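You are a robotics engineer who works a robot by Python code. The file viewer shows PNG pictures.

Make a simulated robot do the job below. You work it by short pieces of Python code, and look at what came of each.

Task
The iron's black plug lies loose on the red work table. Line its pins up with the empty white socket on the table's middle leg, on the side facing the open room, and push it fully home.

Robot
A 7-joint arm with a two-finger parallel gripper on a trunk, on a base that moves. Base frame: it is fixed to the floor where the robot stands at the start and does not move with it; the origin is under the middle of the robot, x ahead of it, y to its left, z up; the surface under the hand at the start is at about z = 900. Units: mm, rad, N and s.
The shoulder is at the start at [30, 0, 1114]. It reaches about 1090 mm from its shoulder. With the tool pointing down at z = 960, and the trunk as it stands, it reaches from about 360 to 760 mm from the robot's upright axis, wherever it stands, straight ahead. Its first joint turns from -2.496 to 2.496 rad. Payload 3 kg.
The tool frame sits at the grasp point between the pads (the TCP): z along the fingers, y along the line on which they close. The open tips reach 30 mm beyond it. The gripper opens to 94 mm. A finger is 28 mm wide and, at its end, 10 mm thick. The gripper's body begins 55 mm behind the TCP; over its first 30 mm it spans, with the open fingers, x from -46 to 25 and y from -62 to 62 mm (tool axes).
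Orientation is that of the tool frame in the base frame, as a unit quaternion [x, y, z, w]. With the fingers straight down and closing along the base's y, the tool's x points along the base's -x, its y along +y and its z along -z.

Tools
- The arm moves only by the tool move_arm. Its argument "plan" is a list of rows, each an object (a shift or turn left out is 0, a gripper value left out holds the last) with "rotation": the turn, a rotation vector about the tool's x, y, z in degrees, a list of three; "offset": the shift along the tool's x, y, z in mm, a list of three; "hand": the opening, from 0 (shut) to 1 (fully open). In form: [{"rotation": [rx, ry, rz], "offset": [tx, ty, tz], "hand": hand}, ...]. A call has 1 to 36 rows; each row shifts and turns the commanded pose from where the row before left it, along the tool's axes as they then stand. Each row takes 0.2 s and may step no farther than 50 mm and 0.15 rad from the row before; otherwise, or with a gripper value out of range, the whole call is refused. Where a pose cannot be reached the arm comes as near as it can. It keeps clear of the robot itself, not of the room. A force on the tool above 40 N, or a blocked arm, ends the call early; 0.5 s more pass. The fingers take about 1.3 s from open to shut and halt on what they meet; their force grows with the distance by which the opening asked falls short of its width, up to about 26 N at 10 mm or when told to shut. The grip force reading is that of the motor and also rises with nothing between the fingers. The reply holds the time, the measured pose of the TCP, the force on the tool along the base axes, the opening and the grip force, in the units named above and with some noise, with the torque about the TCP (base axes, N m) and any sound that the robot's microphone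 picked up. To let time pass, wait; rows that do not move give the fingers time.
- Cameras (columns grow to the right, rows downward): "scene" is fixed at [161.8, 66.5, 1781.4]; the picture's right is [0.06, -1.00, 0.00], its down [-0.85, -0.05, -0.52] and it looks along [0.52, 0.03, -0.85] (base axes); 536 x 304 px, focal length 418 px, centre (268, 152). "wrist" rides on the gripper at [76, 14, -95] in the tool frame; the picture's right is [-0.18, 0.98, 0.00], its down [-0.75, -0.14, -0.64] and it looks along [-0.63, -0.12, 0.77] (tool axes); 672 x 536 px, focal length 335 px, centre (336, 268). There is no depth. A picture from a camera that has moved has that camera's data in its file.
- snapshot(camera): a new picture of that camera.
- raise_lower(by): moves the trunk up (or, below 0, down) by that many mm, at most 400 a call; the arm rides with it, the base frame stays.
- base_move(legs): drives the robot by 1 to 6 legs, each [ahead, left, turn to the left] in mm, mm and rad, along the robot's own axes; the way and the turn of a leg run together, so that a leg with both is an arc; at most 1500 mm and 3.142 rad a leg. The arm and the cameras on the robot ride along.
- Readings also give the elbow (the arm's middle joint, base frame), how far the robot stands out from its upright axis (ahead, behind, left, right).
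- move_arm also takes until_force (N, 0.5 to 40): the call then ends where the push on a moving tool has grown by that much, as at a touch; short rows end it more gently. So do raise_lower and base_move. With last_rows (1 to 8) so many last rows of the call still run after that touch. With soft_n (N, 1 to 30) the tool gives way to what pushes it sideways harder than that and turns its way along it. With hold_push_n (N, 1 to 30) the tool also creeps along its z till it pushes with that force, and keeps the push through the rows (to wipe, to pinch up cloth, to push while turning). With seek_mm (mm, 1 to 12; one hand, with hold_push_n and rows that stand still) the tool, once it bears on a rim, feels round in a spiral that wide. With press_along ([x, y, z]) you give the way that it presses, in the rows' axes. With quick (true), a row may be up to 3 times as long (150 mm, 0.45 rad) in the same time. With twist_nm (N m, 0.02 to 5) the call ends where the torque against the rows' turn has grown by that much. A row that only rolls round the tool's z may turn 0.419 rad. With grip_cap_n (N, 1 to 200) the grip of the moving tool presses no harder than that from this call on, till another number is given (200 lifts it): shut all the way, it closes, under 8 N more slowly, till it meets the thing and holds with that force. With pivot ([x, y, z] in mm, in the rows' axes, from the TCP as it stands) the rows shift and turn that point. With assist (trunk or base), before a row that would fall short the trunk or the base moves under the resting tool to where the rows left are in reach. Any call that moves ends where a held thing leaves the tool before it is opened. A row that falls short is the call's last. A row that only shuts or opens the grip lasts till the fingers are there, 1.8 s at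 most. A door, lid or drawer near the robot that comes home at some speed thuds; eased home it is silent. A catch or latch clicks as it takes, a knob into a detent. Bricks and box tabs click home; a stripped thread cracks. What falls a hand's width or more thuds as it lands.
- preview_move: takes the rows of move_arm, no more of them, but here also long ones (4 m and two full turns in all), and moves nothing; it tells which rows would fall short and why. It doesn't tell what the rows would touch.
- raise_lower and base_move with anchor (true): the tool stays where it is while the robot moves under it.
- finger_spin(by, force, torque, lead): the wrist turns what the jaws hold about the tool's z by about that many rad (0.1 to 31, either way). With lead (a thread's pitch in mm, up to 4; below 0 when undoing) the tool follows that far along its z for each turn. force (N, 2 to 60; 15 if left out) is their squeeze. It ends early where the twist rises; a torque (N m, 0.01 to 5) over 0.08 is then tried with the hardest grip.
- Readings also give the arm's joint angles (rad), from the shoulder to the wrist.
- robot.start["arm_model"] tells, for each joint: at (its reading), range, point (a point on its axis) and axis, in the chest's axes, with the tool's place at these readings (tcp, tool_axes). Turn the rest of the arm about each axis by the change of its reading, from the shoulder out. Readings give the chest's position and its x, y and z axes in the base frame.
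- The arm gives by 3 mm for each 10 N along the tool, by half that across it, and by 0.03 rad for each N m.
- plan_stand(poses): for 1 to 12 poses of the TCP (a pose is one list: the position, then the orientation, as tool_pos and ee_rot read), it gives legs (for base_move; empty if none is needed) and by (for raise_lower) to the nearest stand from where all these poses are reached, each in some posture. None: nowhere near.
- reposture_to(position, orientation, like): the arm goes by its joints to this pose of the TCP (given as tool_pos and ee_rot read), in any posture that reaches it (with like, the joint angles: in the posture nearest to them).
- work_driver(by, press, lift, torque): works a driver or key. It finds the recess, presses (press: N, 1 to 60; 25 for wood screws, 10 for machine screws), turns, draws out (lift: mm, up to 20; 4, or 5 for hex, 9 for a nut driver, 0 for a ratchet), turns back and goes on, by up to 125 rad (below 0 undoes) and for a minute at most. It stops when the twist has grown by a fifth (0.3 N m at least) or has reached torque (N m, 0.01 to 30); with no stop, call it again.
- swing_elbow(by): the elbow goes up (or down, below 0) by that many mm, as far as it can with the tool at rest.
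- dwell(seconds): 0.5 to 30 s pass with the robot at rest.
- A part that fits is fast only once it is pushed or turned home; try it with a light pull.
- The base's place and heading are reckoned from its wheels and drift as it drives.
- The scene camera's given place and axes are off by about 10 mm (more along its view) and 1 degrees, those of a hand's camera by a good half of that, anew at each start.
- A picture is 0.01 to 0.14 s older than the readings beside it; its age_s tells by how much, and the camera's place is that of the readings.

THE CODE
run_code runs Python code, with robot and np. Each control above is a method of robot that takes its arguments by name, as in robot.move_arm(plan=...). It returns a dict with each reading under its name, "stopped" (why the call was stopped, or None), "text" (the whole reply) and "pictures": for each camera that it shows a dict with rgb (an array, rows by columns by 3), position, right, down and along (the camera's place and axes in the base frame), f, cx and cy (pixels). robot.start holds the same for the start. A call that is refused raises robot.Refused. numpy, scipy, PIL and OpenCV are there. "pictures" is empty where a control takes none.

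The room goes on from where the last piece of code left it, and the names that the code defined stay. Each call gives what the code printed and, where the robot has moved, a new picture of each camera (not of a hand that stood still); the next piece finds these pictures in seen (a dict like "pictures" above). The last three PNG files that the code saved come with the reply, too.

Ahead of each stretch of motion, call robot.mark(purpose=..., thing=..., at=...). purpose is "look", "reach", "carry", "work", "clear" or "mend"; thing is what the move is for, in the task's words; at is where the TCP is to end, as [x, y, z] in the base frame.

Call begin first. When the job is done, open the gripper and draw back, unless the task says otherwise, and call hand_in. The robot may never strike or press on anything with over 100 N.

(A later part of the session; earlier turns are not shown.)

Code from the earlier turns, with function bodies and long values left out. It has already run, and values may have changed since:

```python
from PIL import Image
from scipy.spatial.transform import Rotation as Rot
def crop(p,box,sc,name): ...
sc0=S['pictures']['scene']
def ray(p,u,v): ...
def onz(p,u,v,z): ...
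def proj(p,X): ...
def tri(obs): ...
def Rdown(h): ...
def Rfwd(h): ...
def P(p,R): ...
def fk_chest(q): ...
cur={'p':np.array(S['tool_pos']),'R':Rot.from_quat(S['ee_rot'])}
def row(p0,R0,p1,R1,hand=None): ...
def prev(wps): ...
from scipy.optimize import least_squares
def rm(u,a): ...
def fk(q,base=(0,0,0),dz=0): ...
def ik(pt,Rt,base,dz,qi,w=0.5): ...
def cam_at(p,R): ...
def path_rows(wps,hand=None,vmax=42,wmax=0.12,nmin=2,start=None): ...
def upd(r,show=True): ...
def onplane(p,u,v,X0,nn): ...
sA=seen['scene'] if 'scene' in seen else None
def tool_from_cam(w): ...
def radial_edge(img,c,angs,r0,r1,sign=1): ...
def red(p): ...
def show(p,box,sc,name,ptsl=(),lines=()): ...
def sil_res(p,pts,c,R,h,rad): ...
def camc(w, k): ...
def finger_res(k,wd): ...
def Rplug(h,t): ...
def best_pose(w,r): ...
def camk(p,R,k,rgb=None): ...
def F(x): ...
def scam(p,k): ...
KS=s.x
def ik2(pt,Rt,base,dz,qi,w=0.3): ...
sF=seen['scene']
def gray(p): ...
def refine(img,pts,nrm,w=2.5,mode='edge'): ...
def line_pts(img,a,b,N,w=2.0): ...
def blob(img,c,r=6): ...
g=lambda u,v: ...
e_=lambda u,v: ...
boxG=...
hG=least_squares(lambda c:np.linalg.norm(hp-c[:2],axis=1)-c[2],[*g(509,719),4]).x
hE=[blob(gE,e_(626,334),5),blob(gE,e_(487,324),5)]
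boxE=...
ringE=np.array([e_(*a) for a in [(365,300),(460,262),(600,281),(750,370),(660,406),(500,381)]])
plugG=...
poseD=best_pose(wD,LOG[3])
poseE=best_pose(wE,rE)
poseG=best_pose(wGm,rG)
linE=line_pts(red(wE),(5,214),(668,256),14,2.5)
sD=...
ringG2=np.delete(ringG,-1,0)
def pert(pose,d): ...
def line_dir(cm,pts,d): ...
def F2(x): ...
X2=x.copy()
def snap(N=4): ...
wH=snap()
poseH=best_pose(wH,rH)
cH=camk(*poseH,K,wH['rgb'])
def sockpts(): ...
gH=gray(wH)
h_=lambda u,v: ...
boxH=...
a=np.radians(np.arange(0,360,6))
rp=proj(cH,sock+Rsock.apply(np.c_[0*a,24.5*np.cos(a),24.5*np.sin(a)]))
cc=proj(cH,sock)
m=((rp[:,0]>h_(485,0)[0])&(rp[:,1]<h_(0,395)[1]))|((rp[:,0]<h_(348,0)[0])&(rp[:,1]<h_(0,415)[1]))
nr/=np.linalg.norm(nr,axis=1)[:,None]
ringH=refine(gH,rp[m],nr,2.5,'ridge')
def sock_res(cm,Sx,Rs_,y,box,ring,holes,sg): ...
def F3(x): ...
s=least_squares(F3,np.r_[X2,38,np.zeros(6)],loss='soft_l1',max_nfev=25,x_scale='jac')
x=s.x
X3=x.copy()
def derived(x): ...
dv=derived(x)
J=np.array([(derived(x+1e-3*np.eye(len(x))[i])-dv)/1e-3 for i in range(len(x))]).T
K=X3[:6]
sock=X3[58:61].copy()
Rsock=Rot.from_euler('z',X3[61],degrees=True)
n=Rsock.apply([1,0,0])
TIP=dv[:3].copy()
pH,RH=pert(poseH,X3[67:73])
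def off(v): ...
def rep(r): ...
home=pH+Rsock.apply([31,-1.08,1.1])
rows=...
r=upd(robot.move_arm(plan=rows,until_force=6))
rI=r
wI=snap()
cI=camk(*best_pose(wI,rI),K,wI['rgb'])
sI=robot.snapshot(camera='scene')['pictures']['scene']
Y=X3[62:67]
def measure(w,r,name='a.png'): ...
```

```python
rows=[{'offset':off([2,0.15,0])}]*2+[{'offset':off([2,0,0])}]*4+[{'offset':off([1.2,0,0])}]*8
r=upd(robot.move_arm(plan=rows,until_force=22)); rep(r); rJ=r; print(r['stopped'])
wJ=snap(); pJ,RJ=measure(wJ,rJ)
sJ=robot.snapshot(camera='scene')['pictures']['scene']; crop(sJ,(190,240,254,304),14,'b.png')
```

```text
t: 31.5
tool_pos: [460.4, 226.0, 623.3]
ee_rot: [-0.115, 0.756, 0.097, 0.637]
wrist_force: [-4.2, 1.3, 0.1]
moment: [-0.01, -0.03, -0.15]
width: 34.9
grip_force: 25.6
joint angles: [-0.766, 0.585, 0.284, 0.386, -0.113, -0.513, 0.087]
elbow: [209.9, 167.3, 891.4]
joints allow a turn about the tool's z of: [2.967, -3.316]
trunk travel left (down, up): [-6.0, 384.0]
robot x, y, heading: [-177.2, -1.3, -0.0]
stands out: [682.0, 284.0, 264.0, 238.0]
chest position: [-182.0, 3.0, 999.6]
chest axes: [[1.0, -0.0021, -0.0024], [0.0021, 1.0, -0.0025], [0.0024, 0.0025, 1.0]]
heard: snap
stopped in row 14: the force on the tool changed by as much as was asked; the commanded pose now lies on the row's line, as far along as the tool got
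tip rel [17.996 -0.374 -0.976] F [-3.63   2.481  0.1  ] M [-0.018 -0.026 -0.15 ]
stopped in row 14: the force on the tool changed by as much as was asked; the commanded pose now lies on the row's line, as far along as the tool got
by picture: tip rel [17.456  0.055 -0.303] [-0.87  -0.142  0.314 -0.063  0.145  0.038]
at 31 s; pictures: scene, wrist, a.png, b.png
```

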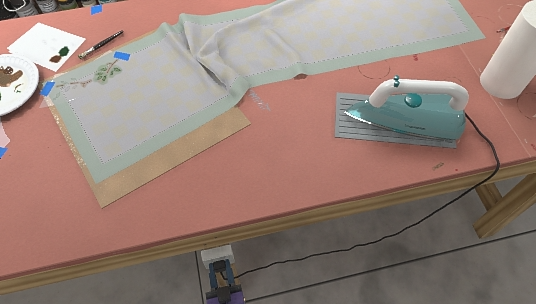

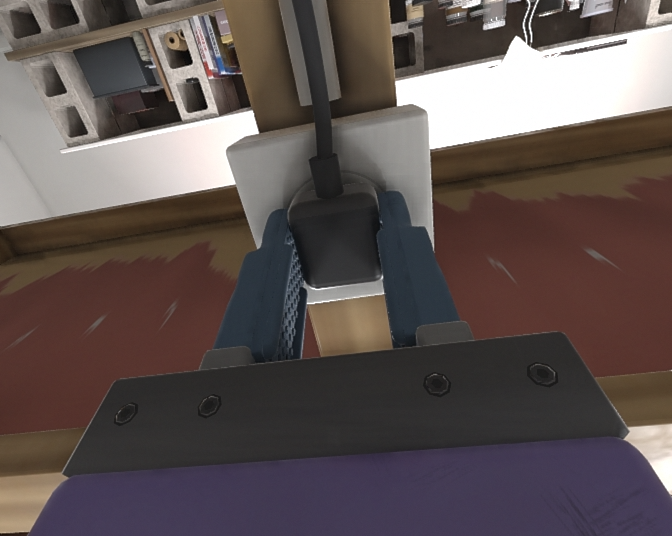

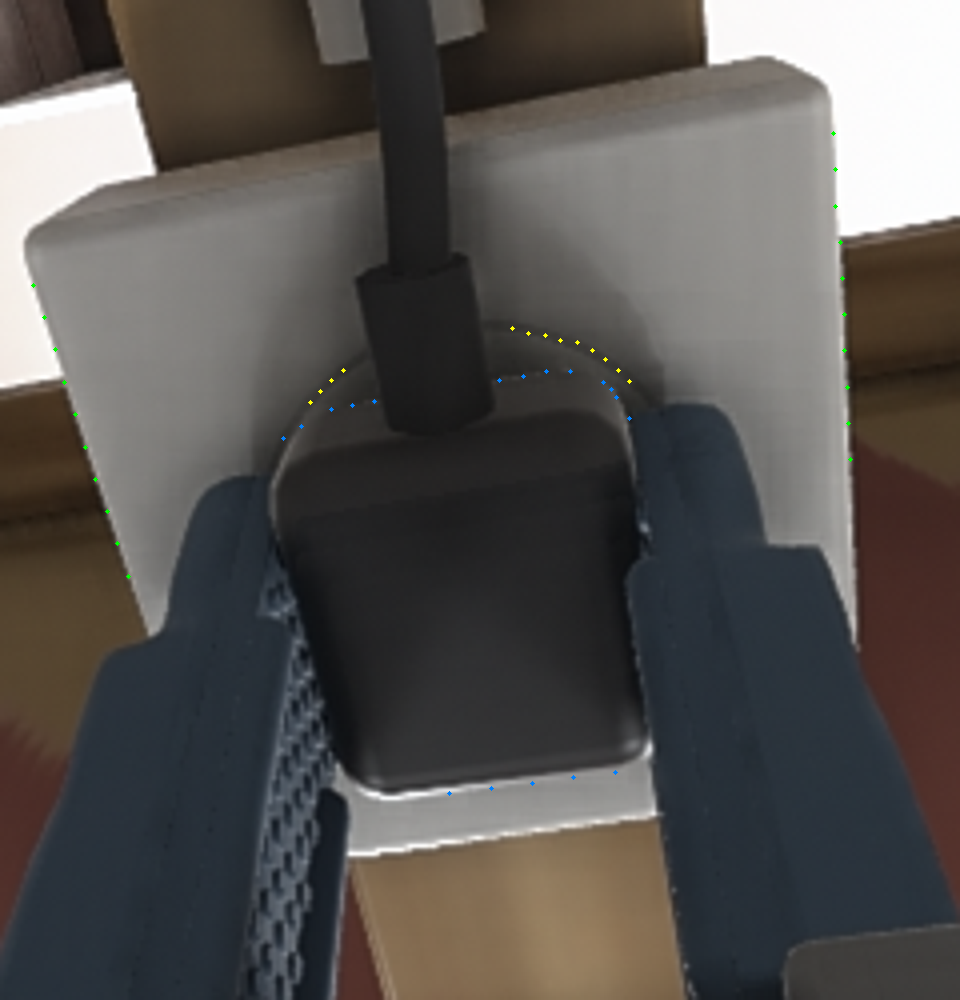

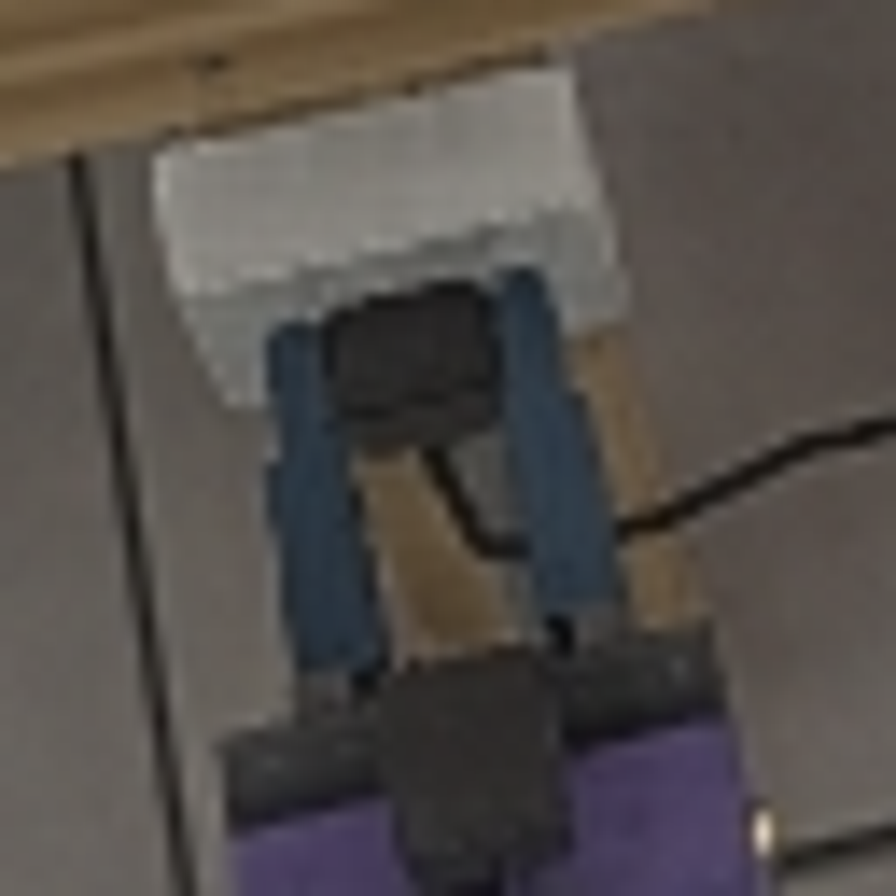

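```python
robot.mark(purpose='work',thing="iron's black plug, light pull to check it holds",at=[float(a) for a in pJ])
rows=[{'offset':off([-1.0,0,0])}]*3+[{}]*3
r=upd(robot.move_arm(plan=rows)); rep(r); rK=r; print(r['stopped'],Rsock.inv().apply(r.get('mean force',r['wrist_force'])))
wK=snap(); pK,RK=measure(wK,rK)
```

```text
t: 32.7
tool_pos: [460.4, 226.0, 623.4]
ee_rot: [-0.115, 0.756, 0.097, 0.636]
wrist_force: [2.6, 4.0, -2.0]
mean force: [2.04, 3.76, -2.56]
moment: [0.05, -0.03, 0.03]
width: 34.9
grip_force: 26.4
joint angles: [-0.764, 0.585, 0.284, 0.386, -0.115, -0.513, 0.087]
elbow: [213.7, 164.8, 894.7]
joints allow a turn about the tool's z of: [2.967, -3.316]
trunk travel left (down, up): [-6.0, 384.0]
robot x, y, heading: [-177.4, -1.4, -0.0]
stands out: [682.0, 284.0, 264.0, 238.0]
chest position: [-180.8, 3.4, 998.3]
chest axes: [[1.0, -0.002, -0.0029], [0.002, 1.0, -0.0031], [0.0029, 0.0031, 1.0]]
tip rel [17.99  -0.363 -0.956] F [ 3.664  3.056 -2.   ] M [ 0.039 -0.043  0.03 ]
None [ 3.058  2.991 -2.56 ]
by picture: tip rel [17.439  0.043 -0.237] [-0.866 -0.249  0.354 -0.139  0.143  0.057]
at 33 s; pictures: scene, wrist, a.png
```

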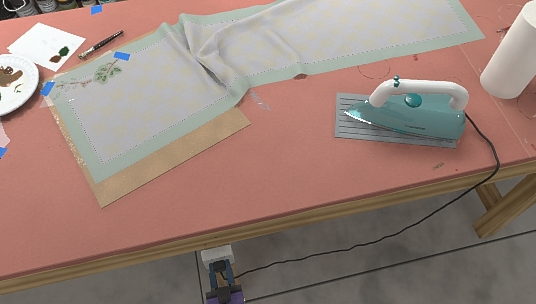

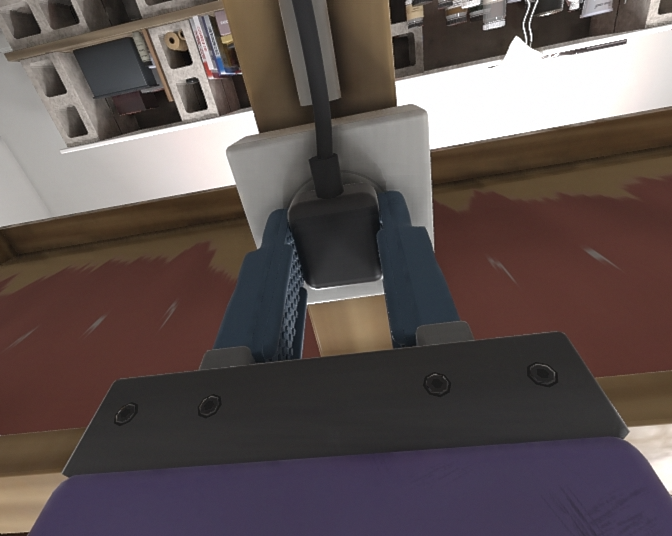

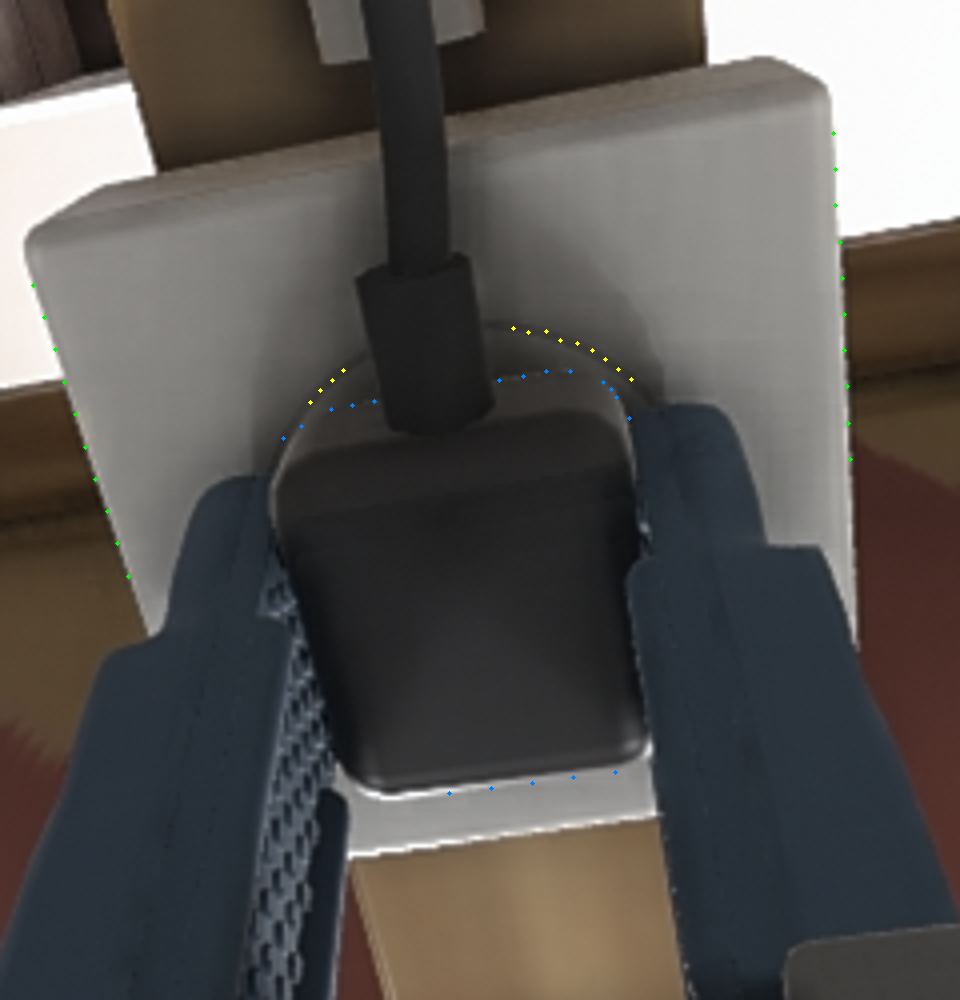

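```python
ss=[robot.snapshot(camera='scene')['pictures']['scene'] for _ in range(6)]
sK=dict(ss[-1]); sK['rgb']=np.mean([i['rgb'].astype(float) for i in ss],0)
g0=np.mean([gray(i) for i in (sc0,sA,sF)],0)
def blob2(img,c,r=2):
    ys,xs=np.mgrid[int(c[1])-1:int(c[1])+2,int(c[0])-r:int(c[0])+r+1]; v=img[ys,xs]; w=np.clip(np.percentile(v,75)-v-3,0,None)
    return np.array([(w*(xs+.5)).sum(),(w*(ys+.5)).sum()])/w.sum()
hs2=np.array([blob2(g0,(215.5,263.3)),blob2(g0,(222.6,261.4))])
scK=scam(sK,KS); dlt=(hs2-proj(scK,sock+Rsock.apply([[0,9.5,0],[0,-9.5,0]]))); print(dlt)
scK['cx']+=dlt.mean(0)[0]; scK['cy']+=dlt.mean(0)[1]
gK=gray(sK); s_=lambda u,v:np.array([190+u/14,240+v/14])
front=line_pts(gK,s_(360,300),s_(465,281),8,1.2); back=line_pts(gK,s_(365,455),s_(405,447),4,1.2)
for gap in [-1,0,1,2,3]:
    c=sock-n*(11.8+gap)
    print(gap,sil_res(scK,front,c,Rsock,[11.8,17.8,19.8],5.5).mean().round(2),sil_res(scK,back,c,Rsock,[11.8,17.8,19.8],5.5).mean().round(2))
show(sK,(195,240,245,290),18,'a.png',[front,back,hs2])
```

```text
[[-0.411  1.552]
 [-0.307  1.307]]
-1 -1.05 0.37
0 -0.1 -0.57
1 0.85 -1.51
2 1.8 -2.43
3 2.75 -3.31
at 33 s; pictures: a.png
```

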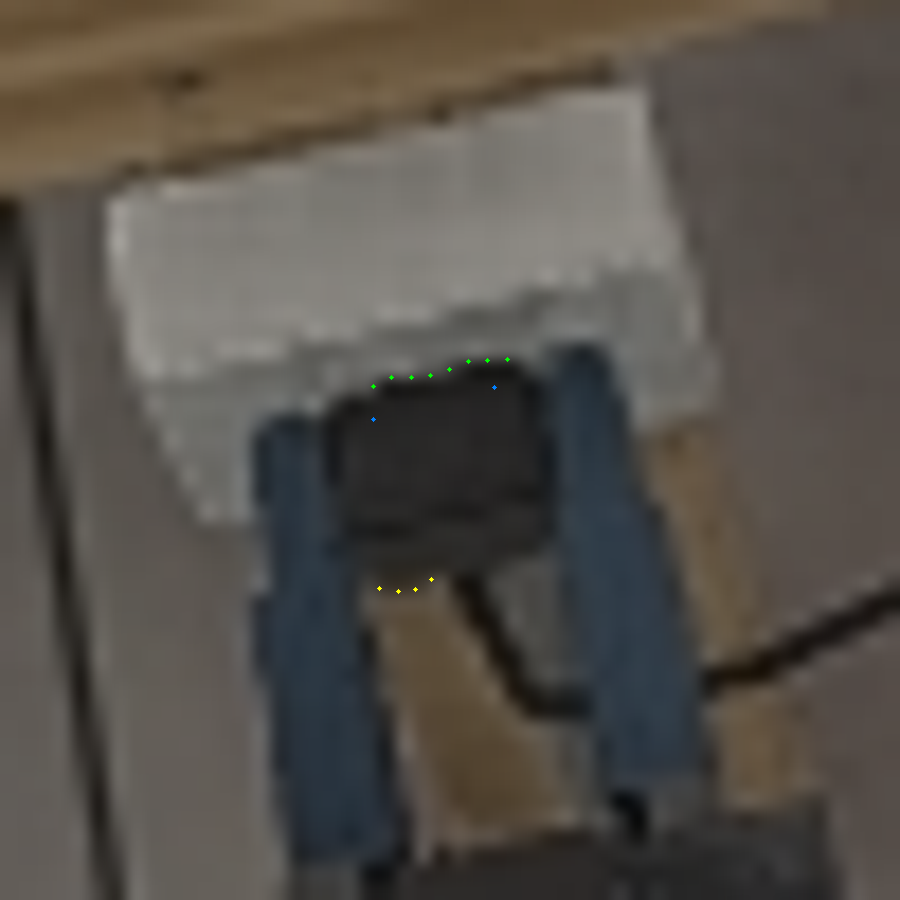

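```python
end=cur['p']-n*95
robot.mark(purpose='clear',thing="iron's black plug",at=[float(a) for a in end])
rows=[{'hand':0.62}]+path_rows([(end,cur['R'])],hand=(0.7,1.0),vmax=28)
pv=robot.preview_move(plan=rows); print(len(rows),pv['text'])
r=upd(robot.move_arm(plan=rows))
wL=snap(); sL=robot.snapshot(camera='scene')['pictures']['scene']
crop(wL,(240,60,440,280),4,'a.png'); crop(sL,(190,240,254,304),14,'b.png')
Image.fromarray(np.vstack([sc0['rgb'],sL['rgb']]).astype(np.uint8)).resize((1072,1216),Image.BICUBIC).save('c.png')
```

```text
7 every row is in reach
t: 35.9
tool_pos: [367.1, 196.0, 624.8]
ee_rot: [-0.115, 0.759, 0.095, 0.634]
wrist_force: [-0.1, -0.3, -0.8]
moment: [0.01, -0.03, -0.06]
width: 91.5
grip_force: 0.0
joint angles: [-0.703, 0.571, 0.302, 0.489, -0.218, -0.634, -0.026]
elbow: [191.1, 134.3, 891.8]
joints allow a turn about the tool's z of: [2.967, -2.967]
trunk travel left (down, up): [-6.0, 384.0]
robot x, y, heading: [-177.4, -1.4, -0.0]
stands out: [598.0, 284.0, 261.0, 238.0]
chest position: [-182.1, 2.2, 997.5]
chest axes: [[1.0, -0.002, -0.0023], [0.002, 1.0, -0.0021], [0.0023, 0.0021, 1.0]]
at 36 s; pictures: scene, wrist, a.png, b.png, c.png
```

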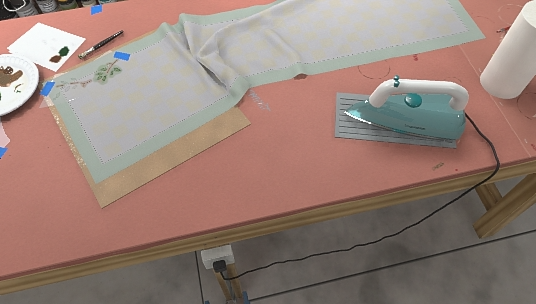

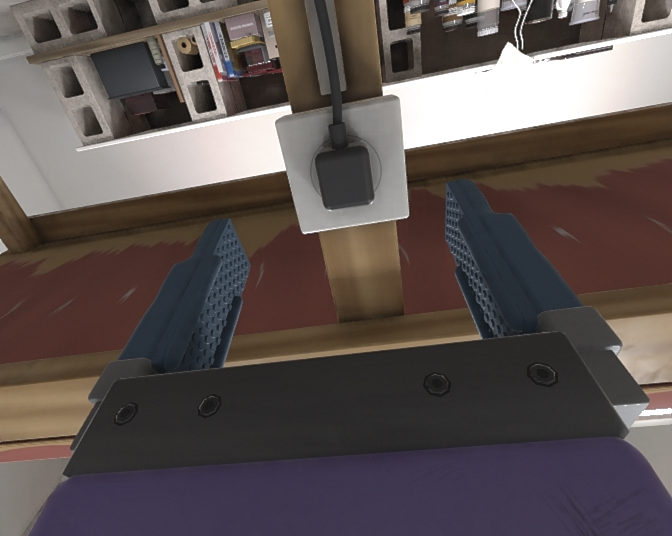

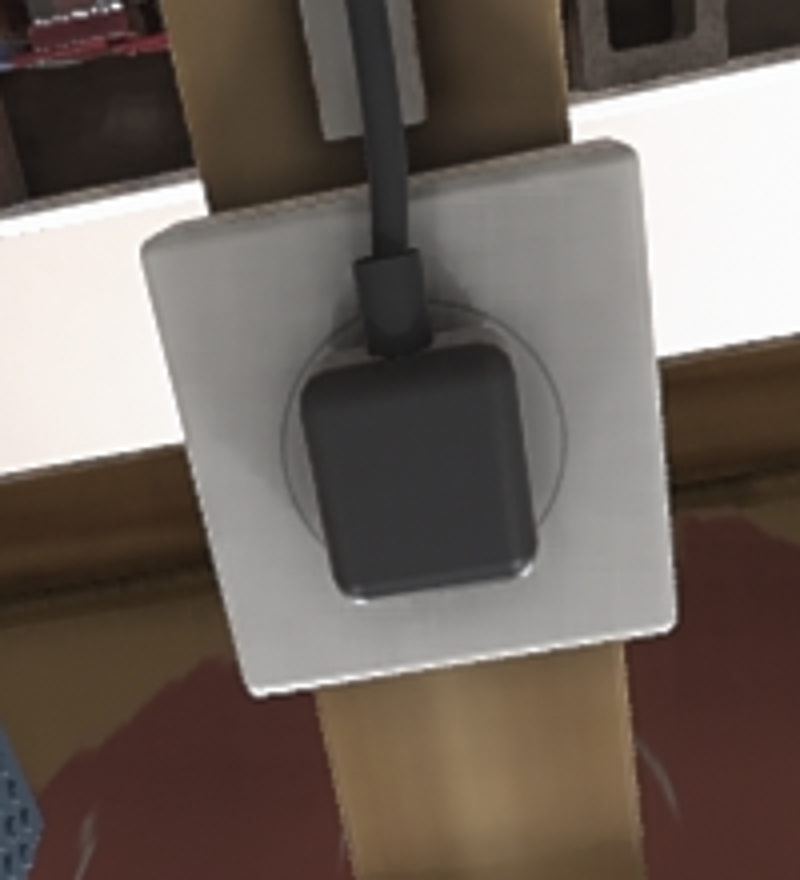

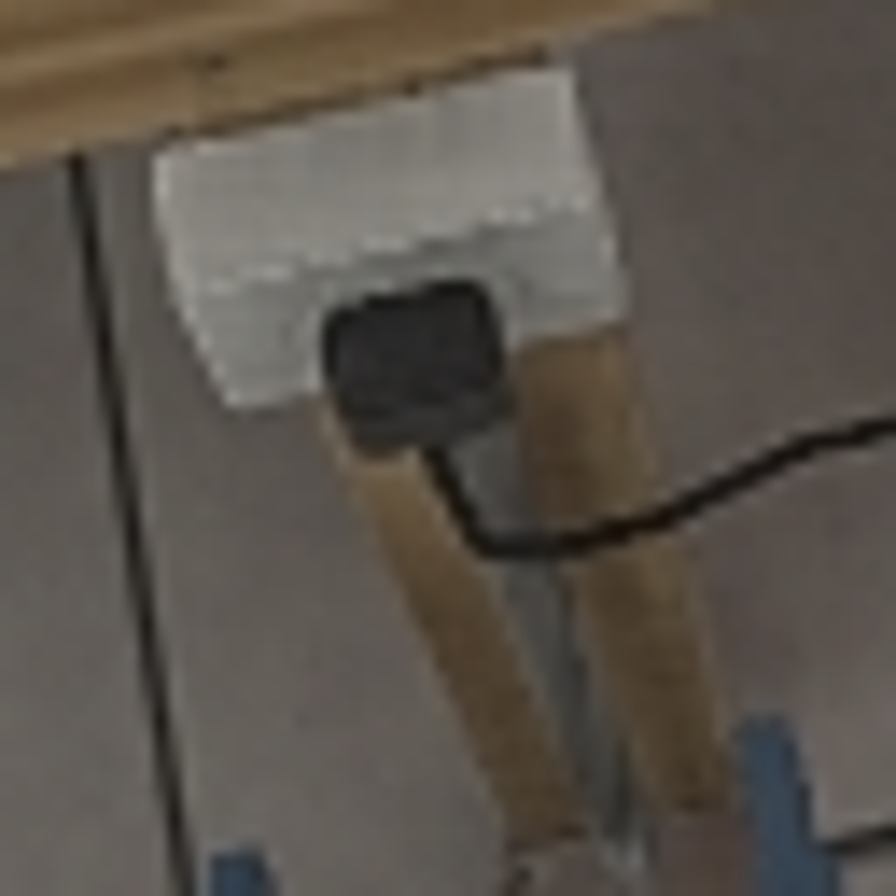

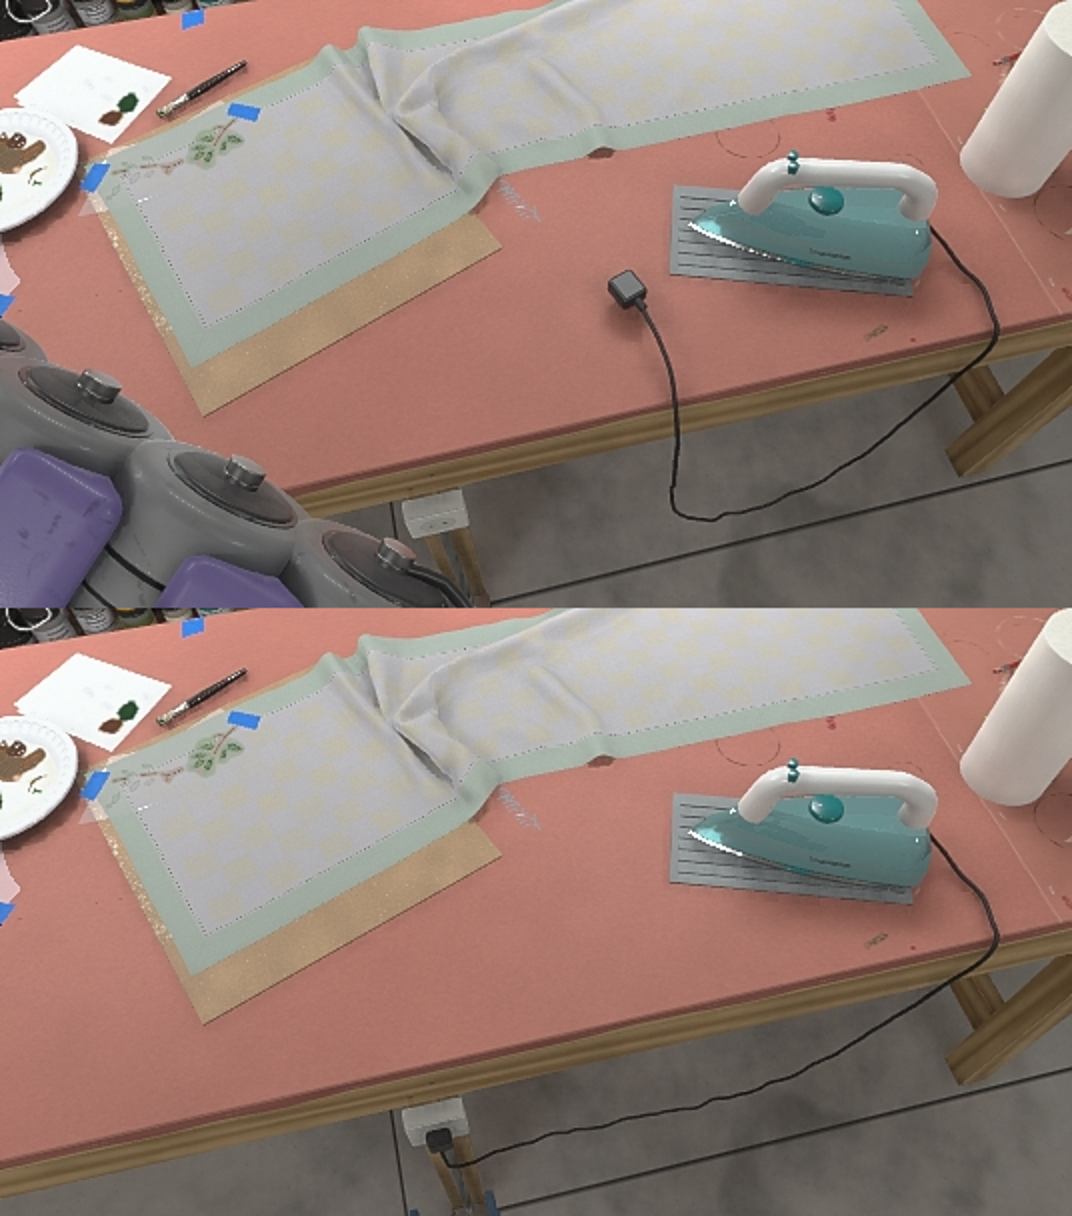

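Request:
hand_in()

```text
Handed in.
```

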